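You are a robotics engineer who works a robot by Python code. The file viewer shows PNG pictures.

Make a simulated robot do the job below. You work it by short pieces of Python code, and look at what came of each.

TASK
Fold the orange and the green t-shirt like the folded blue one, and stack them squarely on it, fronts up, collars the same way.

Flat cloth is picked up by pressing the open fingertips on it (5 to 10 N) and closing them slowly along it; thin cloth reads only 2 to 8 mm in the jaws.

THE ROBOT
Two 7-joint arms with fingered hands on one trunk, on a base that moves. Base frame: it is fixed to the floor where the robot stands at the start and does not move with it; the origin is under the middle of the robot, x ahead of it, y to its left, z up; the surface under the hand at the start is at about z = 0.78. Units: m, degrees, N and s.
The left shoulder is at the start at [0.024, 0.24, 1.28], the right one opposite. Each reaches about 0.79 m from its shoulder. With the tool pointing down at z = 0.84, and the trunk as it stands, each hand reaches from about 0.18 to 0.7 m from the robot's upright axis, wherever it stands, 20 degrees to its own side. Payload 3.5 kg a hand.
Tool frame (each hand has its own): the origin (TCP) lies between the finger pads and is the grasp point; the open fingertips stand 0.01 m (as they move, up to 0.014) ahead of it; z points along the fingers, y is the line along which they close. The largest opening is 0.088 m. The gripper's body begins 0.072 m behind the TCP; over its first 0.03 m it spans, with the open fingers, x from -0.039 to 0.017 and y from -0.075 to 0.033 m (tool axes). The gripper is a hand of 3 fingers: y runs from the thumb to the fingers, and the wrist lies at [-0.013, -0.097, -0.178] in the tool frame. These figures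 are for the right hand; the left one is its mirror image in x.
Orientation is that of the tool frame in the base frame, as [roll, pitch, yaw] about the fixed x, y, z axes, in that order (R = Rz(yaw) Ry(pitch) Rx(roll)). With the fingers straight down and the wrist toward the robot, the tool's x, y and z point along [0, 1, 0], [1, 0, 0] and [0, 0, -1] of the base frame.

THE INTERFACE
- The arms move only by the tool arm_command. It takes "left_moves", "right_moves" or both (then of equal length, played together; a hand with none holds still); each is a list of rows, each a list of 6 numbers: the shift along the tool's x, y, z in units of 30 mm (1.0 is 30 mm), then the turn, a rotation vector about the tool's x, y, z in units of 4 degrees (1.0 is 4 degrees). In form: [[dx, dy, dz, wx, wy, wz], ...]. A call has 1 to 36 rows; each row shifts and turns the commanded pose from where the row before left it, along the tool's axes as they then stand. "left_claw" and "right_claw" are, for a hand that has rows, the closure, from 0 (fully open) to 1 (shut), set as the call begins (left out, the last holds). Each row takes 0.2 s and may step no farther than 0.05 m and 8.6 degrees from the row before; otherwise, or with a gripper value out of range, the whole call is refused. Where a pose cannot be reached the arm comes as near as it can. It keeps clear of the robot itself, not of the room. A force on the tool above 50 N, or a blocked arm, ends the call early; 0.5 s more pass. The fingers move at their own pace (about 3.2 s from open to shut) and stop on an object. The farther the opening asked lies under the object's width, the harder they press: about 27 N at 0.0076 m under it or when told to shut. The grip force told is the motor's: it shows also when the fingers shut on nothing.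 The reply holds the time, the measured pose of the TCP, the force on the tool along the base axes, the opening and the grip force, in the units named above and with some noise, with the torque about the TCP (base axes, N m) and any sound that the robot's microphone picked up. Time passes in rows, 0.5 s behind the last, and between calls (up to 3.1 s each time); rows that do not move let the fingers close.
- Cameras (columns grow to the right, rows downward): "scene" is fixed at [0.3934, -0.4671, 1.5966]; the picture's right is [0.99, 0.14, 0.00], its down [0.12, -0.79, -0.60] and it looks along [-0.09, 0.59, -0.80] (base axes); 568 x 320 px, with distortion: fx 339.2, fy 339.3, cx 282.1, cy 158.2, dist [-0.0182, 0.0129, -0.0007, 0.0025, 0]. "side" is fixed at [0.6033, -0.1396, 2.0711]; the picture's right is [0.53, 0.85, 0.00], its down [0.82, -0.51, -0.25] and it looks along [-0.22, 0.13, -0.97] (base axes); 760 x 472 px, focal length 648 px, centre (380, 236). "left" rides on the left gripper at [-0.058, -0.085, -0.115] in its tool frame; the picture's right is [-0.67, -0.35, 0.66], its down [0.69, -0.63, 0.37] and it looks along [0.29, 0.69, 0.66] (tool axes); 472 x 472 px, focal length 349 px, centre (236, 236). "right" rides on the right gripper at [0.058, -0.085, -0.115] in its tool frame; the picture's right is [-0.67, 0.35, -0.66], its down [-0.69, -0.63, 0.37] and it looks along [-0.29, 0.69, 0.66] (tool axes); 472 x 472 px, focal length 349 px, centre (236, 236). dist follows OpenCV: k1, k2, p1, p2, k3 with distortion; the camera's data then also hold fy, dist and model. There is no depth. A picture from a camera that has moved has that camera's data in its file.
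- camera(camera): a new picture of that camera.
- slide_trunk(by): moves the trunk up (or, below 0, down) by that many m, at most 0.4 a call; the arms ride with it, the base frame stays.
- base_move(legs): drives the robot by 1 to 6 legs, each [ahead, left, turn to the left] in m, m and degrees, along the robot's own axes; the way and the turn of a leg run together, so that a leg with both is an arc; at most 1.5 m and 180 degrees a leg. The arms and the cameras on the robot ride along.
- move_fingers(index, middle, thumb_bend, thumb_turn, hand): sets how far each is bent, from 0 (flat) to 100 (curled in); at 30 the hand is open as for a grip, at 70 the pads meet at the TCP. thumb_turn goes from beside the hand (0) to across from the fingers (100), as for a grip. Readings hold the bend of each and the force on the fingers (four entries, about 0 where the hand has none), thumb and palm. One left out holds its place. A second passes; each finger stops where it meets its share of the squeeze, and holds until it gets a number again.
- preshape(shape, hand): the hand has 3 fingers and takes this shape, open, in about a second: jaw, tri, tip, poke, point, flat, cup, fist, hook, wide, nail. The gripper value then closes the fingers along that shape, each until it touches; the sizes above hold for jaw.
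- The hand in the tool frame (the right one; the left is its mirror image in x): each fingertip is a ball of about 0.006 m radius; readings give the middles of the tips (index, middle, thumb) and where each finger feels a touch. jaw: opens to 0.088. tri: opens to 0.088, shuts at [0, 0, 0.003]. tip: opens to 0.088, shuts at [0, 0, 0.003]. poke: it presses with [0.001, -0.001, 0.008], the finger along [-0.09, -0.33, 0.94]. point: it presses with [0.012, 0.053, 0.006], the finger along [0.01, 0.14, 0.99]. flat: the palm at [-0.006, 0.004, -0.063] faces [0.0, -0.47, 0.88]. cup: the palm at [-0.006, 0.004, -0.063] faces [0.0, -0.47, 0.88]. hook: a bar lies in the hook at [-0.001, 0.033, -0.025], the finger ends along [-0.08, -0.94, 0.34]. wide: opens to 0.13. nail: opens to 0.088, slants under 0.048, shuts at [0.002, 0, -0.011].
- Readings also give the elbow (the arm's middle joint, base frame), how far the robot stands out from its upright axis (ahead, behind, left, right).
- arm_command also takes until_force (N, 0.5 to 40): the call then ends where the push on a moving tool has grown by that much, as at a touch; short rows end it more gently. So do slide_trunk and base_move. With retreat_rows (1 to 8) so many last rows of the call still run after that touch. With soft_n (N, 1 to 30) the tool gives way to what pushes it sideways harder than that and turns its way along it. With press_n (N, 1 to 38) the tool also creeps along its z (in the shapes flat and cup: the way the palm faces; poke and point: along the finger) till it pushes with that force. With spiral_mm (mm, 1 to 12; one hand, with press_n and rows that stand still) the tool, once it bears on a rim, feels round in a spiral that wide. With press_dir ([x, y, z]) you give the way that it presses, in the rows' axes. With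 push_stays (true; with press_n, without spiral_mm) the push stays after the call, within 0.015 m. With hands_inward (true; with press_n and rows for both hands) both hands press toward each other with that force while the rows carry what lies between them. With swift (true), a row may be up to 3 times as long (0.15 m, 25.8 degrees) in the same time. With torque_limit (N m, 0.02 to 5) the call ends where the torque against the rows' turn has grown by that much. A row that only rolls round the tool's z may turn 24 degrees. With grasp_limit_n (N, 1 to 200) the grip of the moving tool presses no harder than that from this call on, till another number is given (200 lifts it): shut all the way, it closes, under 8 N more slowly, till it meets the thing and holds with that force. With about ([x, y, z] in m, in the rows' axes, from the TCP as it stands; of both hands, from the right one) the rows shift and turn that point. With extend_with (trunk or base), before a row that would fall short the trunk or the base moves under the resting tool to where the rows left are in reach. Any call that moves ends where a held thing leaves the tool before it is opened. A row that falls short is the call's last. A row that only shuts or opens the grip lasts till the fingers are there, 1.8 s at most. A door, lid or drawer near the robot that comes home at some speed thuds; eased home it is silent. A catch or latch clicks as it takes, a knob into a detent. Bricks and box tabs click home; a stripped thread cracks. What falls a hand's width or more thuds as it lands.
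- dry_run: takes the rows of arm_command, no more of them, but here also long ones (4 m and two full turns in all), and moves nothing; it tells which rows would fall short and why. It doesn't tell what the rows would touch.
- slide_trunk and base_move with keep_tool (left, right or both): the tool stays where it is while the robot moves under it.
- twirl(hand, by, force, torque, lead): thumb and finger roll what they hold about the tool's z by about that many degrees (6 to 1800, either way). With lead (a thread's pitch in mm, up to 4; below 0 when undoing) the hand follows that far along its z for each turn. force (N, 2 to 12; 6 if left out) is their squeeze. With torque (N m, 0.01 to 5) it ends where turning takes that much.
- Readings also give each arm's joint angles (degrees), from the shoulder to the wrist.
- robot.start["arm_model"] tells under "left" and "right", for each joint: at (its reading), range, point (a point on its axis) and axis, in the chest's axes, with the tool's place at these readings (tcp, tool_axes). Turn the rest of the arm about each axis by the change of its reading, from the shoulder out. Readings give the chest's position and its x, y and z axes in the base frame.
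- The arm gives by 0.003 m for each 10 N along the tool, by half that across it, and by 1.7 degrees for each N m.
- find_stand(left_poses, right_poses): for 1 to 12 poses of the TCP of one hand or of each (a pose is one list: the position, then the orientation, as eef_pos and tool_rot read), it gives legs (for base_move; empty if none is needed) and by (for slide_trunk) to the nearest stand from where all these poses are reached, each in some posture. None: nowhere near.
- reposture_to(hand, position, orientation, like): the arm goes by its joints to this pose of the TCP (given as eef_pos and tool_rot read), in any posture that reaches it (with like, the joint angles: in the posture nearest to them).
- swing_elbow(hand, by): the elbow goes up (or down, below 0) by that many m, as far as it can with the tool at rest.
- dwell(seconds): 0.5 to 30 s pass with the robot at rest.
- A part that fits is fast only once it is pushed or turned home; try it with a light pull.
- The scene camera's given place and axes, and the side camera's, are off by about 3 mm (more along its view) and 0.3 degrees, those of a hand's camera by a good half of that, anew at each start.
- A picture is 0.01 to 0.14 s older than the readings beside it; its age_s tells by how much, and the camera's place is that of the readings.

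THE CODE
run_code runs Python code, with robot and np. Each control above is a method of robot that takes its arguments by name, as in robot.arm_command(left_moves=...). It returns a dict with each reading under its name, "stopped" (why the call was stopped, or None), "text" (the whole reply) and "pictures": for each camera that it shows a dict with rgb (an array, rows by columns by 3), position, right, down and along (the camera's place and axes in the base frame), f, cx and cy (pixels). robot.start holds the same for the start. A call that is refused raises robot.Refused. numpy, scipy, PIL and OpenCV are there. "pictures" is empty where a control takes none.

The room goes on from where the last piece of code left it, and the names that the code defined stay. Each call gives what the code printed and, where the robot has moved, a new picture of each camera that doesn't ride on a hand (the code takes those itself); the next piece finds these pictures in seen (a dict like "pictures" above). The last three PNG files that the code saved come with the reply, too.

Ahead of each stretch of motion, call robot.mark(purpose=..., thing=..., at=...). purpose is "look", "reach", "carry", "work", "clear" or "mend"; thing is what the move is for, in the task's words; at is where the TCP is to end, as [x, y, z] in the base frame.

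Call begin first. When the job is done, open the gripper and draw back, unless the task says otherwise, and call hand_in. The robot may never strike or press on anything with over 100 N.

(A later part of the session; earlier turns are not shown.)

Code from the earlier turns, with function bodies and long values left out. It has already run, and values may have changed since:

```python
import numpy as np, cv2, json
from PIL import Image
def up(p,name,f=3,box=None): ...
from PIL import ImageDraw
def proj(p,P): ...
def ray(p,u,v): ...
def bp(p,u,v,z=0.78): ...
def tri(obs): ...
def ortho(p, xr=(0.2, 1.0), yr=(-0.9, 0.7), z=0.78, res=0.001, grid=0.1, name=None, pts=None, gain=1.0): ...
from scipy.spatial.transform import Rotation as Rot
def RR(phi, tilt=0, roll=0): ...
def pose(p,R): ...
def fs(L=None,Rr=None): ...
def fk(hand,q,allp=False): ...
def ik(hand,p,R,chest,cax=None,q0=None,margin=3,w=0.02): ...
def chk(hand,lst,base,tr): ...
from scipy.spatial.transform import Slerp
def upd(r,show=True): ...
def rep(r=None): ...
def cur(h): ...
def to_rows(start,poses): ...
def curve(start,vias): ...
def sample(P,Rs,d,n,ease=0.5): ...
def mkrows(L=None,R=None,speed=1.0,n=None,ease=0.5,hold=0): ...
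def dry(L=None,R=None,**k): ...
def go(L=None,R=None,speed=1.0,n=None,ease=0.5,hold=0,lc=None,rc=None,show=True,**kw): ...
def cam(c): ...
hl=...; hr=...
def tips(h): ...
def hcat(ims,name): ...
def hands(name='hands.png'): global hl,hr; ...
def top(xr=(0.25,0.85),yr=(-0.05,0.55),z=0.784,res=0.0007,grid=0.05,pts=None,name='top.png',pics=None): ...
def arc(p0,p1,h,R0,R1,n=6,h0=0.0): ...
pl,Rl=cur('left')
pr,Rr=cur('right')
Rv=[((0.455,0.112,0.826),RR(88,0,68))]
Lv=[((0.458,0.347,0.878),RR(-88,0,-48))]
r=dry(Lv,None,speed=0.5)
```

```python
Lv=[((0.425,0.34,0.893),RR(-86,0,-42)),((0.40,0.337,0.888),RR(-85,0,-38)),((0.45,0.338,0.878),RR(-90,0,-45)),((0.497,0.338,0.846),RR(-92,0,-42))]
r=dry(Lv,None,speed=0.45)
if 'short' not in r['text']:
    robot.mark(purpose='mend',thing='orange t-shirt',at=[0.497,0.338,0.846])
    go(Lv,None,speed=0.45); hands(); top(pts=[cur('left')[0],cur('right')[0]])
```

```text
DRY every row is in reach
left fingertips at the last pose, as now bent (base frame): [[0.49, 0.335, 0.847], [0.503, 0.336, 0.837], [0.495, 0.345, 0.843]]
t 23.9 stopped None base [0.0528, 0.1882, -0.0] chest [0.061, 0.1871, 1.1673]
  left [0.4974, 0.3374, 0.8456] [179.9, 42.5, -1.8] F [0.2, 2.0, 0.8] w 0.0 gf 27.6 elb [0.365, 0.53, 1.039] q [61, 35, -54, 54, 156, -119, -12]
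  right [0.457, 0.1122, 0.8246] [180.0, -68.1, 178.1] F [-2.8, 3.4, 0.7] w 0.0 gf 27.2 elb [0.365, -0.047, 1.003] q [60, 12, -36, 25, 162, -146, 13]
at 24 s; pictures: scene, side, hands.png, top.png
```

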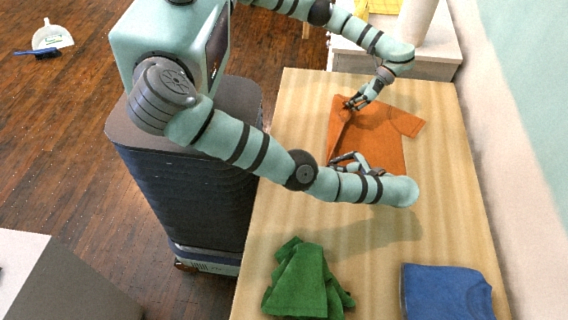

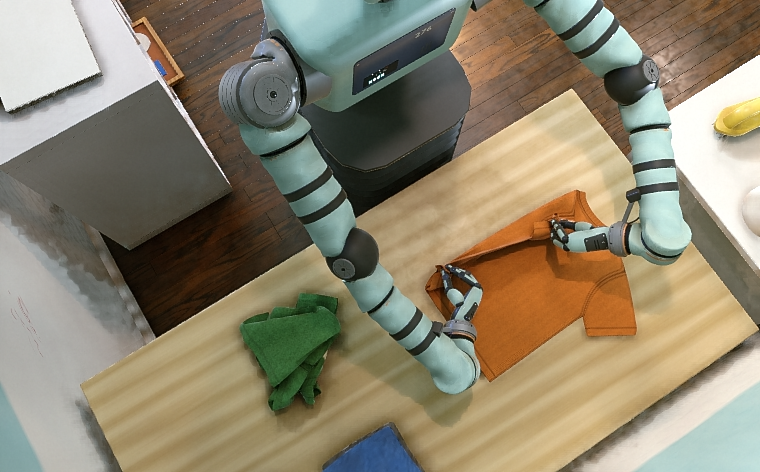

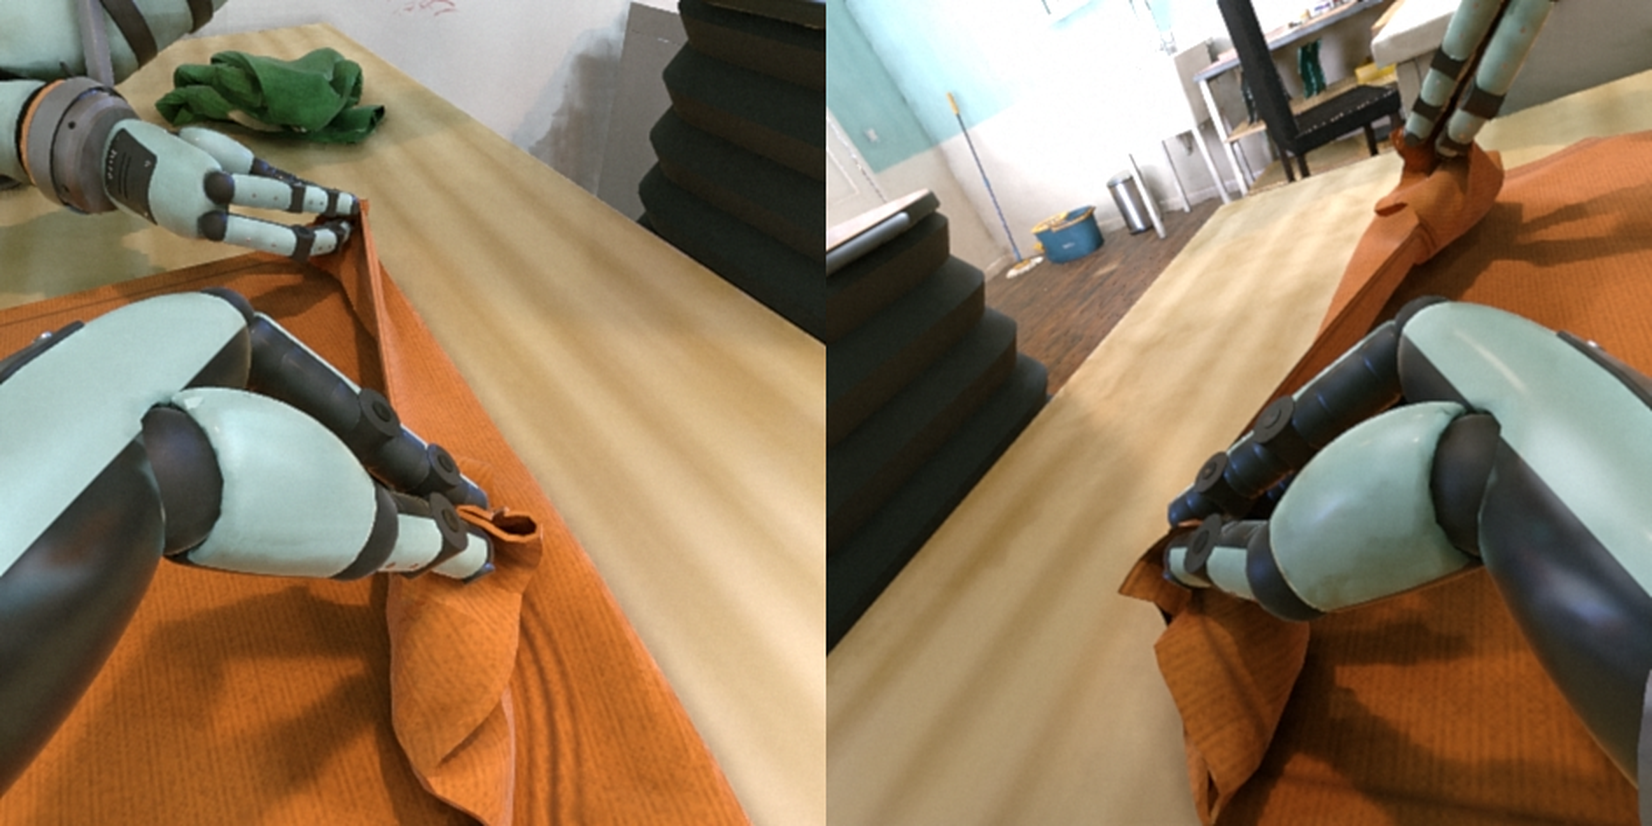

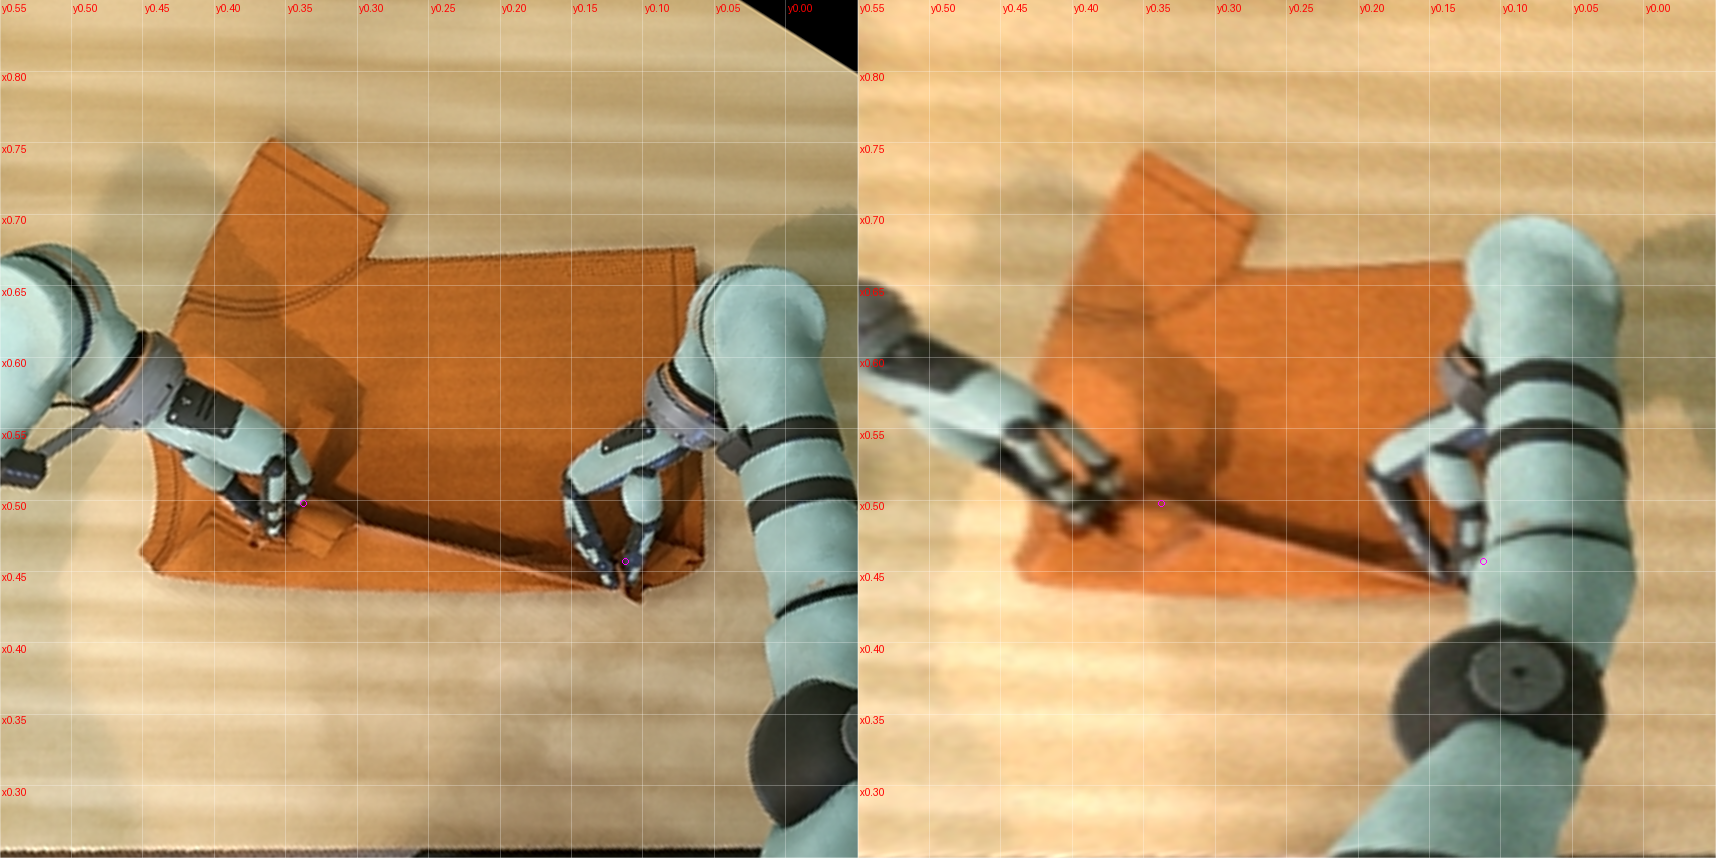

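```python
Lv=[((0.515,0.338,0.836),RR(-92,0,-42)),((0.555,0.338,0.83),RR(-90,0,-24)),((0.59,0.338,0.86),RR(-85,0,-4))]
Rv=[((0.467,0.112,0.82),RR(88,0,62)),((0.505,0.11,0.818),RR(88,0,40)),((0.545,0.105,0.85),RR(88,0,18))]
r=dry(Lv,Rv,speed=0.6)
print(len(mkrows(Lv,Rv,speed=0.6)['left_moves']))
if 'short' not in r['text']:
    robot.mark(purpose='clear',thing='orange t-shirt',at=[0.59,0.338,0.86])
    go(Lv,Rv,speed=0.6,lc=0.7,rc=0.7); hands(); top(pts=[cur('left')[0],cur('right')[0]])
```

```text
DRY every row is in reach
left fingertips at the last pose, as now bent (base frame): [[0.584, 0.335, 0.857], [0.6, 0.337, 0.857], [0.589, 0.345, 0.857]]
right fingertips at the last pose, as now bent (base frame): [[0.537, 0.105, 0.85], [0.551, 0.105, 0.845], [0.543, 0.096, 0.848]]
14
t 27.3 stopped None base [0.0528, 0.1882, -0.0] chest [0.0603, 0.1872, 1.168]
  left [0.5899, 0.3384, 0.8614] [-179.9, 3.6, 4.7] F [-1.6, 3.0, -0.8] w 0.0268 gf 0.0 elb [0.342, 0.558, 1.025] q [54, 38, -35, 73, 115, -93, -28]
  right [0.5434, 0.1047, 0.8509] [-180.0, -18.3, 178.0] F [-1.9, 5.3, 2.1] w 0.0281 gf 0.1 elb [0.347, -0.119, 0.992] q [52, 24, -28, 68, 117, -112, -12]
at 27 s; pictures: scene, side, hands.png, top.png
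```

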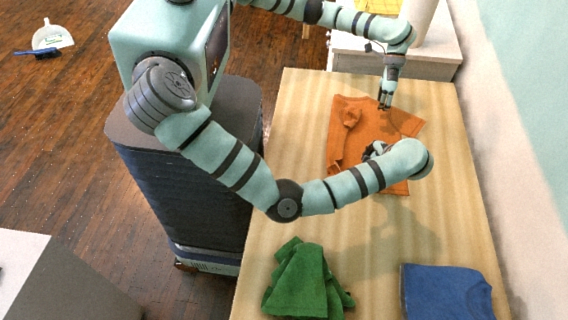

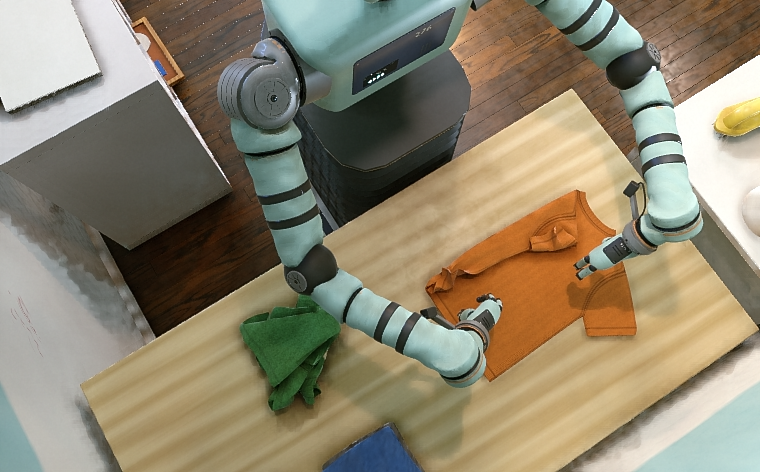

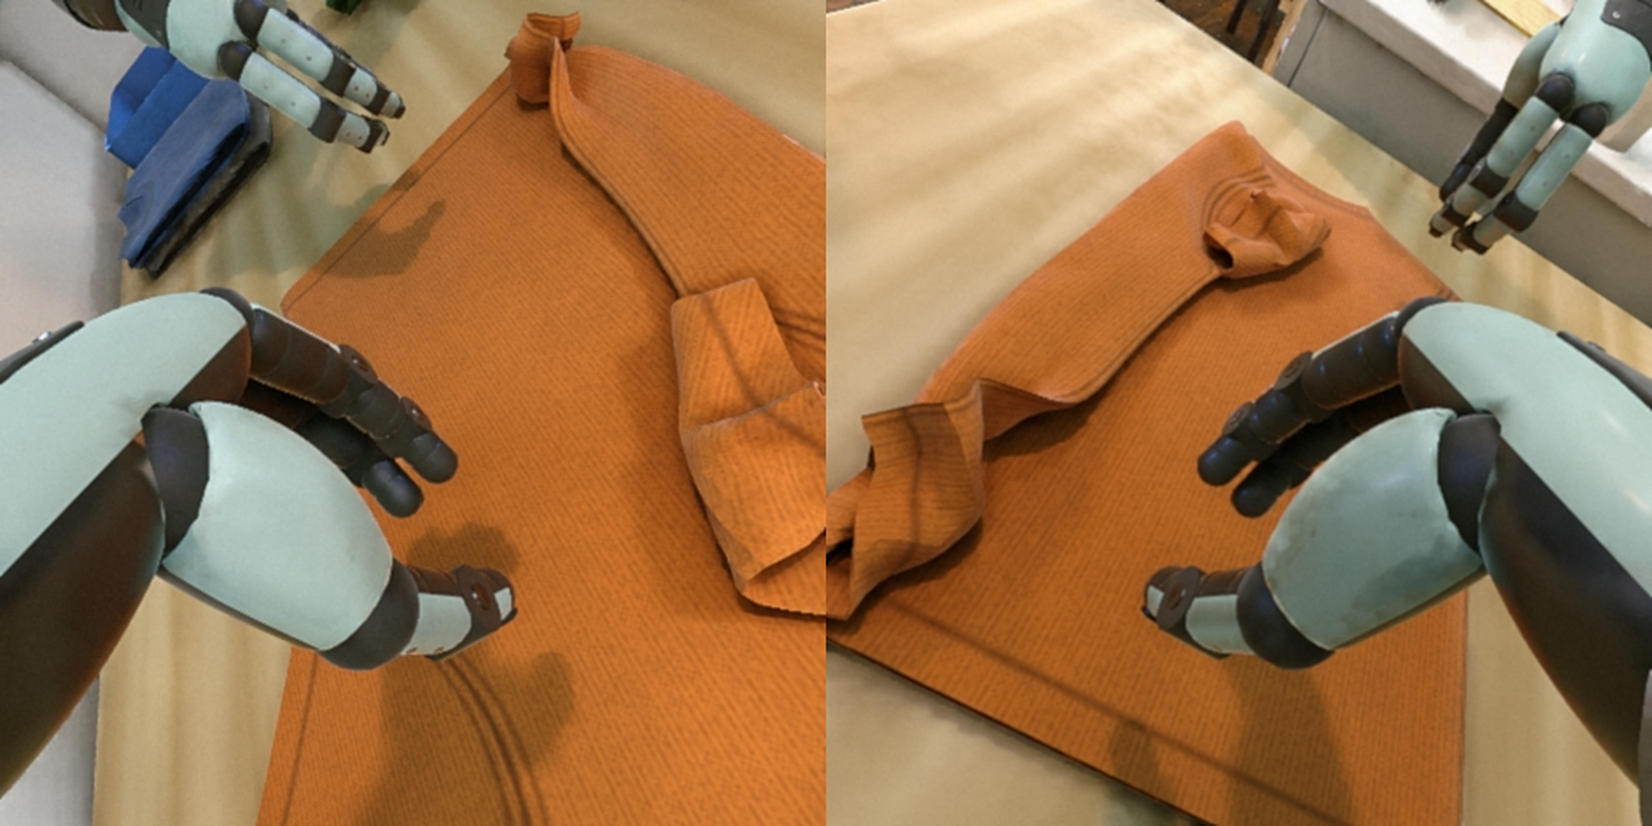

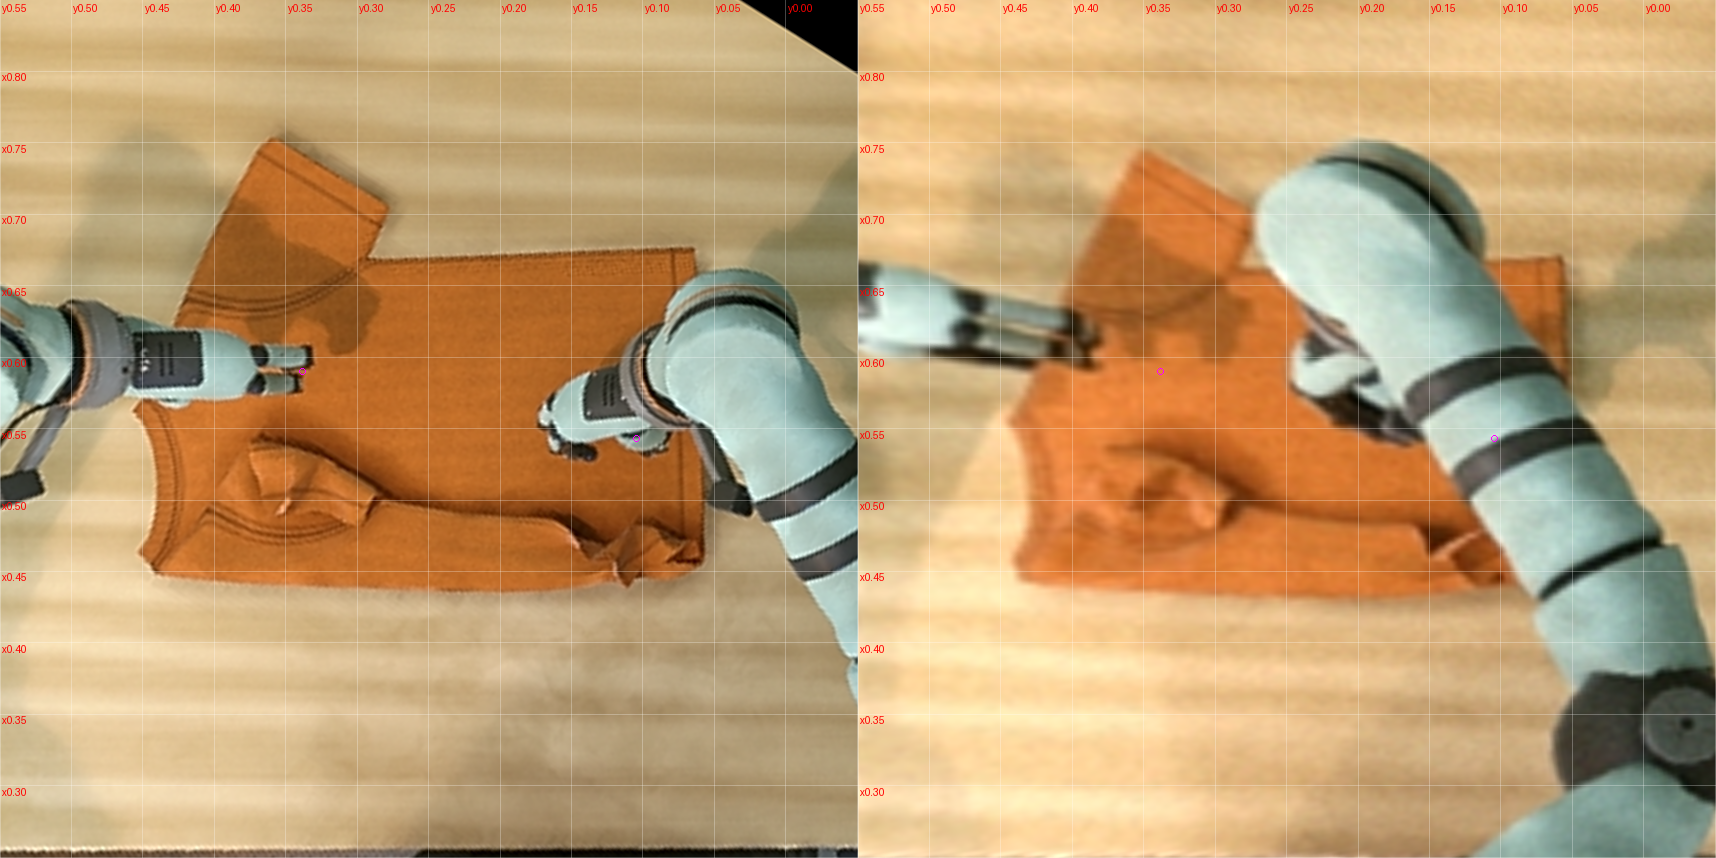

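```python
S,C=cam('side'),cam('scene')
def crop(p,P,half,size=600,grid=True):
    u,v=proj(p,np.array(P,float)); d=np.linalg.norm(np.array(P)-p['position']); h=max(8,int(half*p['f']/d))
    x0,y0=int(u)-h,int(v)-h
    I=Image.fromarray(p['rgb']).crop((x0,y0,x0+2*h,y0+2*h)).resize((size,size),Image.LANCZOS)
    D=ImageDraw.Draw(I,'RGBA'); k=size/(2*h); st=10 if h<70 else 20
    if grid:
        for g in range((x0//st+1)*st,x0+2*h,st): D.line([((g-x0+.5)*k,0),((g-x0+.5)*k,size)],fill=(255,255,255,45)); D.text(((g-x0+.5)*k+2,2),str(g),fill=(0,255,255,255))
        for g in range((y0//st+1)*st,y0+2*h,st): D.line([(0,(g-y0+.5)*k),(size,(g-y0+.5)*k)],fill=(255,255,255,45)); D.text((2,(g-y0+.5)*k+2),str(g),fill=(0,255,255,255))
    return I
def multi(P,half,pics,name,size=600): hcat([crop(p,P,half,size) for p in pics],name)
multi((0.465,0.1,0.8),0.07,[S,hl,hr],'a.png')
multi((0.51,0.34,0.8),0.08,[S,hl,hr],'b.png')
```

```text
at 27 s; pictures: a.png, b.png
```

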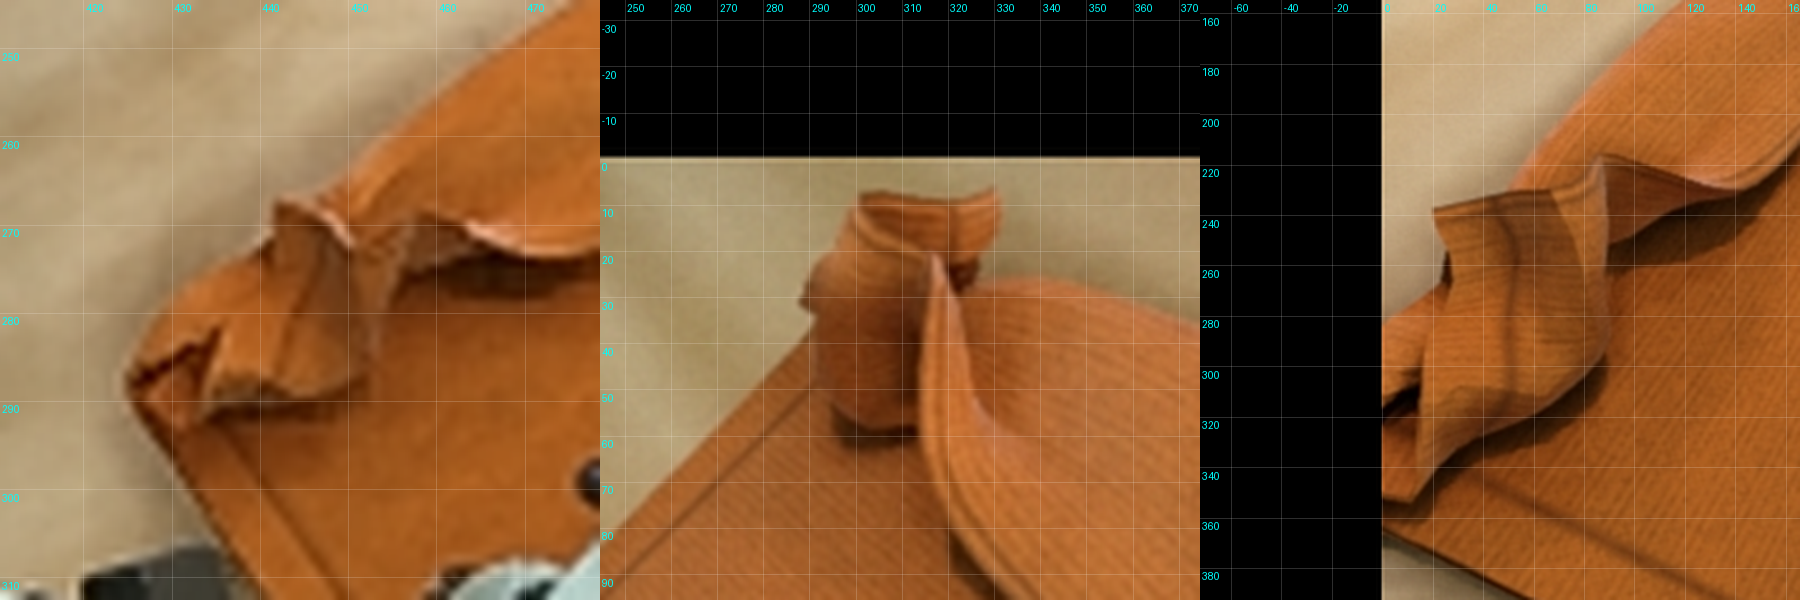

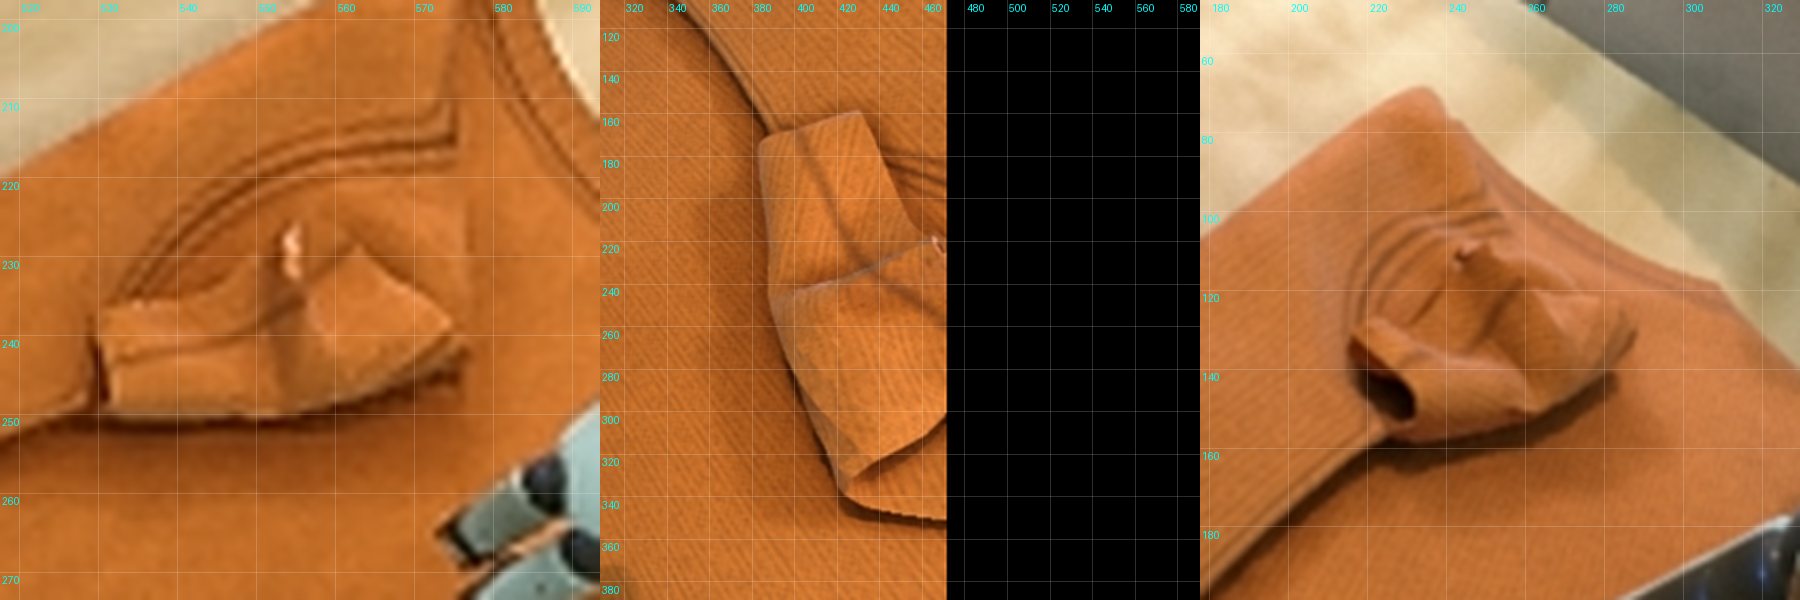

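```python
def T(name,obs):
    X,e=tri(obs); print(name,X.round(4),[a.tolist() for a in e]); return X
T('corner',[(S,441.7,267),(hl,330,6),(hr,20,238)])
T('pleat peak',[(S,457.5,268.5),(hl,317,20.5),(hr,86,216)])
T('valley',[(S,450.5,272.5),(hl,300.5,7),(hr,68,230)])
T('hem bulge',[(S,433,291.5),(hr,12,353)])
T('cuff low corner',[(S,529.5,237),(hl,430,159),(hr,217,127)])
T('cuff pleat',[(S,554,227),(hl,466,218),(hr,244,110)])
T('cuff top bend',[(S,575,239),(hl,426,330),(hr,281,121)])
T('stack fold corner',[(hl,250/1.75,122/1.75),(C,403,264)])
print(bp(S,563,228.5,0.81))
up(hl,'a.png',5,(40,0,190,180))
```

```text
corner [0.4427 0.1066 0.8075] [[0.3, 0.6], [0.2, 0.6], [-2.9, -2.0]]
pleat peak [0.4629 0.1295 0.8193] [[0.4, 0.3], [-0.2, 0.4], [-2.6, -1.0]]
valley [0.4642 0.1113 0.8284] [[0.6, 0.8], [0.3, 0.2], [-3.9, -2.0]]
hem bulge [0.4679 0.0717 0.7597] [[-0.6, 0.1], [2.2, -1.3]]
cuff low corner [0.4844 0.2926 0.803 ] [[0.5, 0.4], [1.7, -2.1], [-0.2, 0.6]]
cuff pleat [0.4951 0.3392 0.8095] [[-1.3, 2.0], [9.4, 1.4], [1.9, -2.5]]
cuff top bend [0.5364 0.3672 0.8036] [[0.2, 0.4], [11.4, -6.4], [3.9, 2.1]]
stack fold corner [ 0.6382 -0.1504  0.8089] [[2.1, -1.2], [1.6, -0.1]]
[0.5052486  0.35728892 0.81      ]
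at 27 s; pictures: a.png
```

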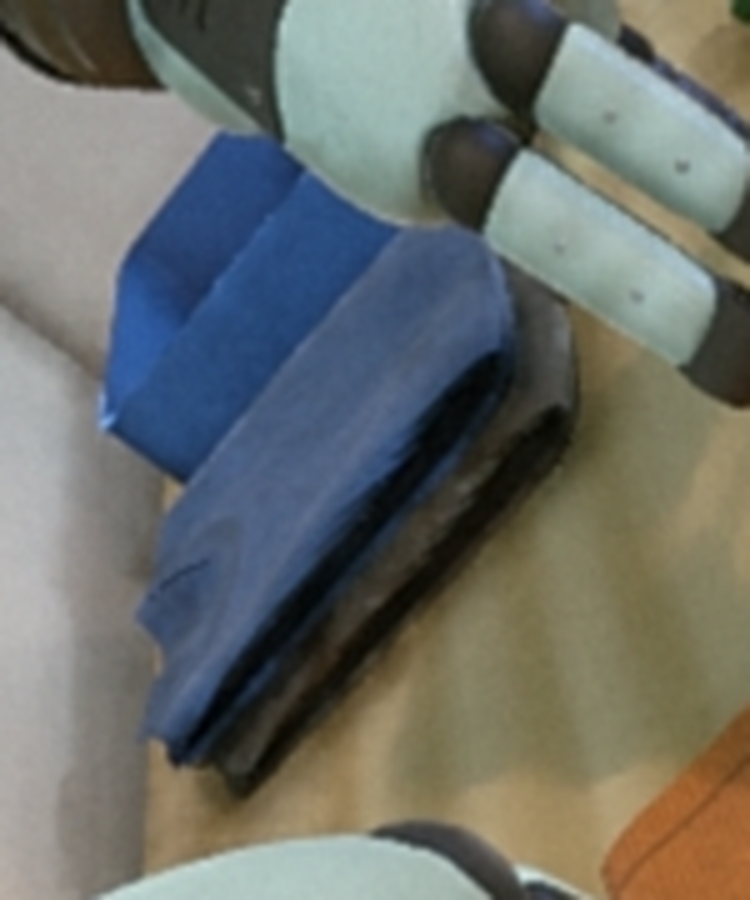

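```python
Lv=[((0.50,0.335,0.85),RR(-88,0,5)),((0.458,0.333,0.825),RR(-90,0,10)),((0.468,0.333,0.804),RR(-90,0,10)),((0.52,0.333,0.801),RR(-90,0,8)),((0.565,0.333,0.7995),RR(-90,0,5)),((0.615,0.335,0.799),RR(-88,0,5)),((0.635,0.335,0.84),RR(-85,0,8))]
Rv=[((0.47,0.13,0.862),RR(75,0,0)),((0.428,0.146,0.835),RR(65,0,0)),((0.436,0.137,0.810),RR(60,0,0)),((0.457,0.115,0.803),RR(60,0,0)),((0.487,0.085,0.7995),RR(60,0,0)),((0.522,0.055,0.7985),RR(60,0,0)),((0.55,0.05,0.84),RR(65,0,0))]
r=dry(Lv,Rv,speed=0.5)
print(len(mkrows(Lv,Rv,speed=0.5)['left_moves']))
if 'short' not in r['text']:
    robot.mark(purpose='mend',thing='orange t-shirt',at=[0.635,0.335,0.84])
    go(Lv,Rv,speed=0.5,lc=0.6,rc=0.97); hands(); top(pts=[cur('left')[0],cur('right')[0]])
```

```text
DRY every row is in reach
left fingertips at the last pose, as now bent (base frame): [[0.633, 0.315, 0.836], [0.646, 0.317, 0.838], [0.634, 0.355, 0.836]]
right fingertips at the last pose, as now bent (base frame): [[0.553, 0.069, 0.837], [0.566, 0.064, 0.837], [0.541, 0.031, 0.838]]
23
t 32.3 stopped None base [0.0528, 0.1882, -0.0] chest [0.0601, 0.1867, 1.168]
  left [0.6349, 0.3345, 0.8395] [-179.9, -7.9, 5.3] F [-2.0, 3.5, 1.0] w 0.0335 gf 0.1 elb [0.345, 0.539, 1.014] q [53, 34, -33, 68, 103, -83, -41]
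  right [0.5493, 0.0493, 0.8397] [-179.8, 0.1, 154.7] F [-1.5, 2.7, 1.6] w 0.0026 gf 0.2 elb [0.275, -0.184, 0.952] q [35, 32, -22, 96, 87, -90, -3]
at 32 s; pictures: scene, side, hands.png, top.png
```

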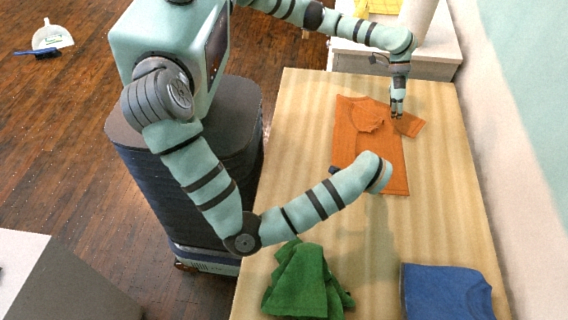

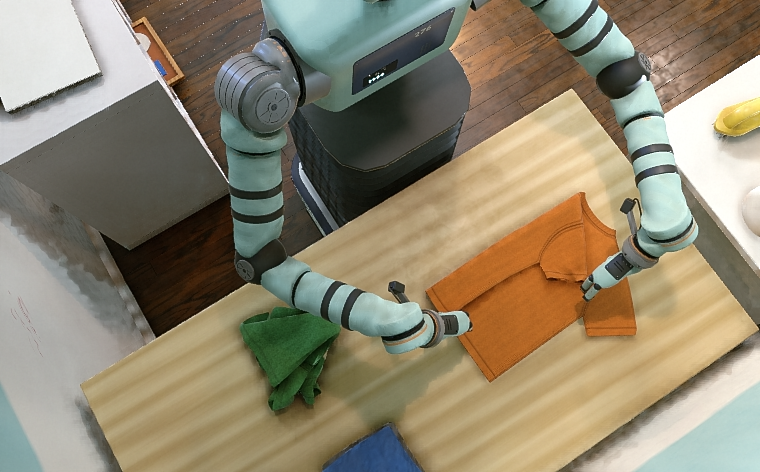

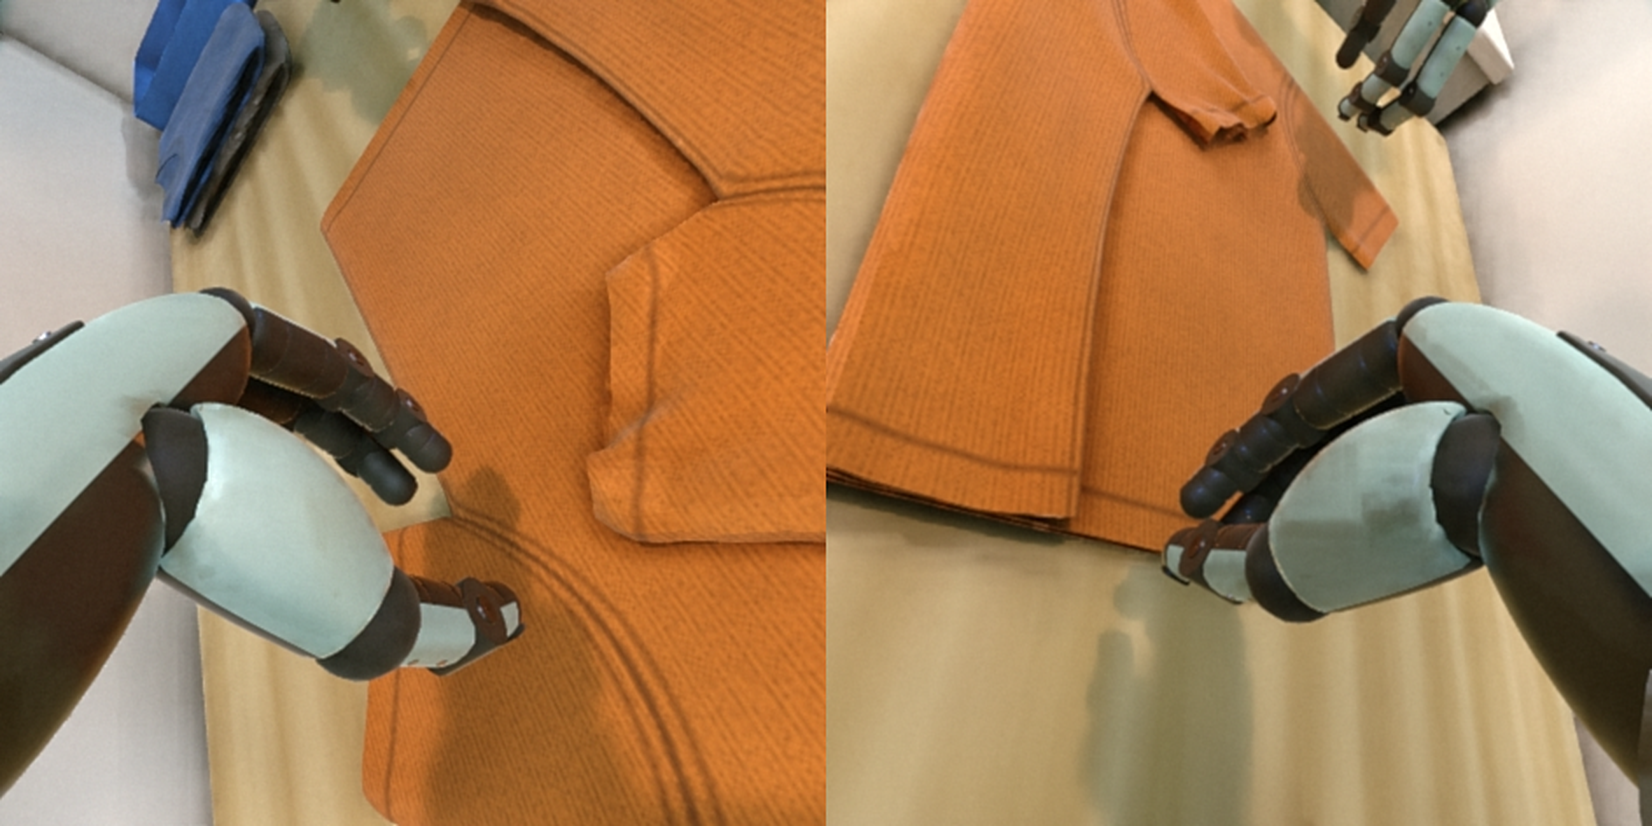

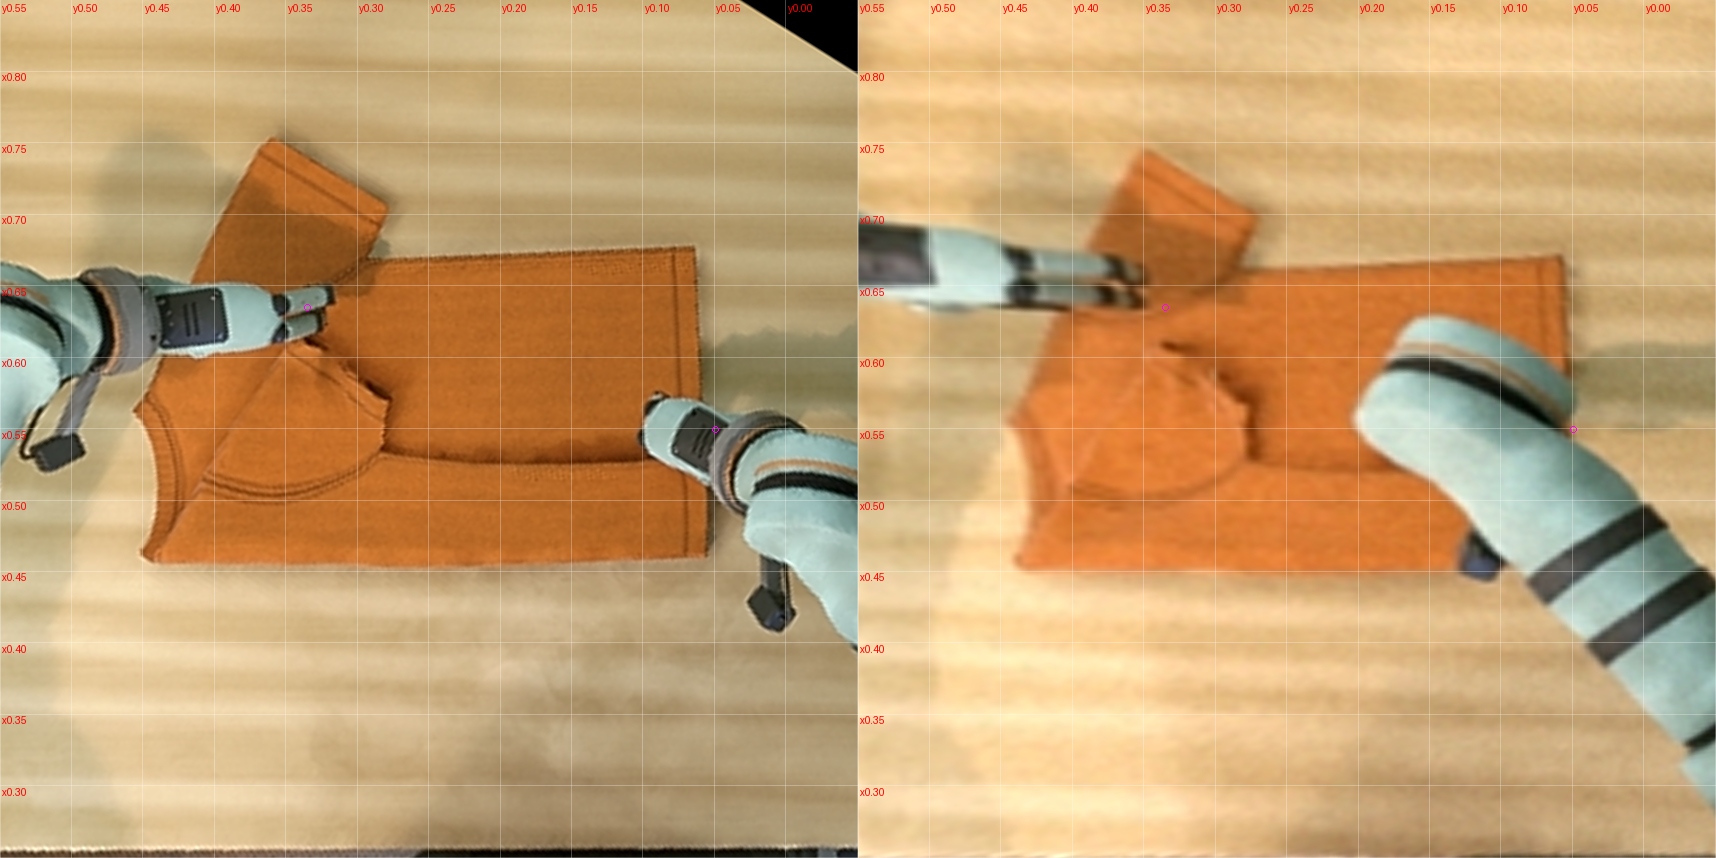

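```python
S,C=cam('side'),cam('scene')
k=1.75
T('armpit',[(hl,719/k,200/k),(hr,(1148-826)/k,92/k)])
T('flap hem corner',[(hl,465/k,4/k),(hr,(1072-826)/k,518/k)])
T('cuff low',[(hl,609/k,270/k),(hr,(1201-826)/k,140/k)])
T('far armpit',[(hl,451/k,515/k),(hr,(1323-826)/k,233/k)])
multi((0.49,0.06,0.79),0.06,[S,C,hr],'a.png')
# height of the flap by matching its rib pattern is weak; use the fold's outline from two sides
for z in (0.785,0.79,0.795):
    print(z,[bp(hr,(u-826)/k,v/k,z).round(4) for u,v in [(968,0),(910,150),(845,300)]],[bp(S,u,v,z).round(4) for u,v in [(427,291),(500,238),(580,192)]])
```

```text
armpit [0.5364 0.2795 0.7869] [[-0.5, 0.3], [-0.2, -0.2]]
flap hem corner [0.5351 0.0625 0.7861] [[-1.6, 1.1], [-2.9, -1.0]]
cuff low [0.5695 0.2703 0.7894] [[2.1, -1.1], [1.4, 0.7]]
far armpit [0.6736 0.2893 0.7779] [[1.3, -0.3], [0.9, 0.1]]
0.785 [array([0.4561, 0.2558, 0.785 ]), array([0.4597, 0.1677, 0.785 ]), array([0.4608, 0.1051, 0.785 ])] [array([0.4637, 0.059 , 0.785 ]), array([0.4511, 0.2458, 0.785 ]), array([0.4582, 0.444 , 0.785 ])]
0.79 [array([0.4562, 0.2482, 0.79  ]), array([0.4597, 0.1627, 0.79  ]), array([0.4608, 0.1019, 0.79  ])] [array([0.4643, 0.0582, 0.79  ]), array([0.4517, 0.2443, 0.79  ]), array([0.4587, 0.4417, 0.79  ])]
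0.795 [array([0.4564, 0.2406, 0.795 ]), array([0.4597, 0.1577, 0.795 ]), array([0.4608, 0.0987, 0.795 ])] [array([0.4648, 0.0575, 0.795 ]), array([0.4523, 0.2428, 0.795 ]), array([0.4593, 0.4394, 0.795 ])]
at 32 s; pictures: a.png
```

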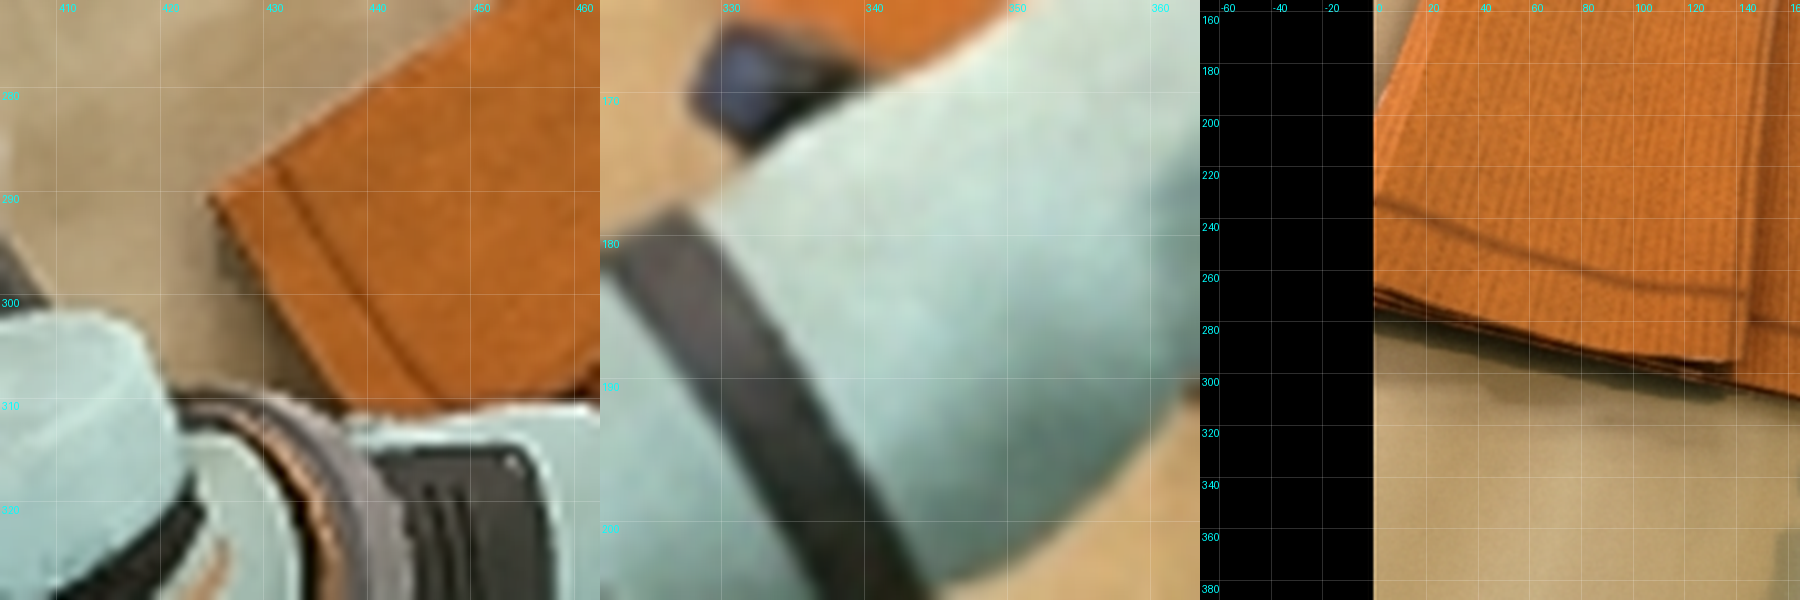

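```python
zz=0.7962
Lv=[((0.53,0.355,0.835),RR(-88)),((0.497,0.36,zz+0.004),RR(-90)),((0.49,0.36,zz),RR(-90)),((0.459,0.36,zz),RR(-90))]
Rv=[((0.515,0.11,0.835),RR(82)),((0.495,0.135,zz+0.004),RR(90)),((0.49,0.135,zz),RR(90)),((0.468,0.135,zz),RR(90))]
r=dry(Lv,Rv,speed=0.45,ease=0.8)
if 'short' not in r['text']:
    robot.mark(purpose='mend',thing='orange t-shirt',at=[0.459,0.36,zz])
    go(Lv,Rv,speed=0.45,ease=0.8,lc=0.3,rc=0.3); hands(); top(pts=[cur('left')[0],cur('right')[0]]); print(tips('left'),tips('right'))
```

```text
DRY every row is in reach
left fingertips at the last pose, as now bent (base frame): [[0.455, 0.338, 0.793], [0.469, 0.337, 0.793], [0.46, 0.385, 0.792]]
right fingertips at the last pose, as now bent (base frame): [[0.463, 0.142, 0.794], [0.477, 0.142, 0.794], [0.468, 0.127, 0.793]]
t 35.1 stopped None base [0.0528, 0.1882, -0.0] chest [0.0593, 0.1873, 1.1677]
  left [0.4594, 0.3607, 0.7954] [179.5, -0.1, -0.1] F [-1.0, 1.8, 1.4] w 0.0614 gf 0.0 elb [0.235, 0.625, 0.977] q [29, 48, -33, 103, 105, -83, -31]
  right [0.4682, 0.1356, 0.7961] [180.0, 0.1, -179.9] F [-3.5, 4.2, 1.0] w 0.0619 gf 0.1 elb [0.263, -0.144, 0.923] q [33, 24, -32, 98, 90, -95, -17]
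[[0.45444008 0.32398644 0.79301182]
 [0.46824143 0.32425797 0.79253331]
 [0.45906998 0.39747305 0.79207828]] [[0.46354102 0.17209192 0.79339198]
 [0.47743976 0.17281618 0.79341624]
 [0.46927068 0.09810181 0.79310175]]
at 35 s; pictures: scene, side, hands.png, top.png
```

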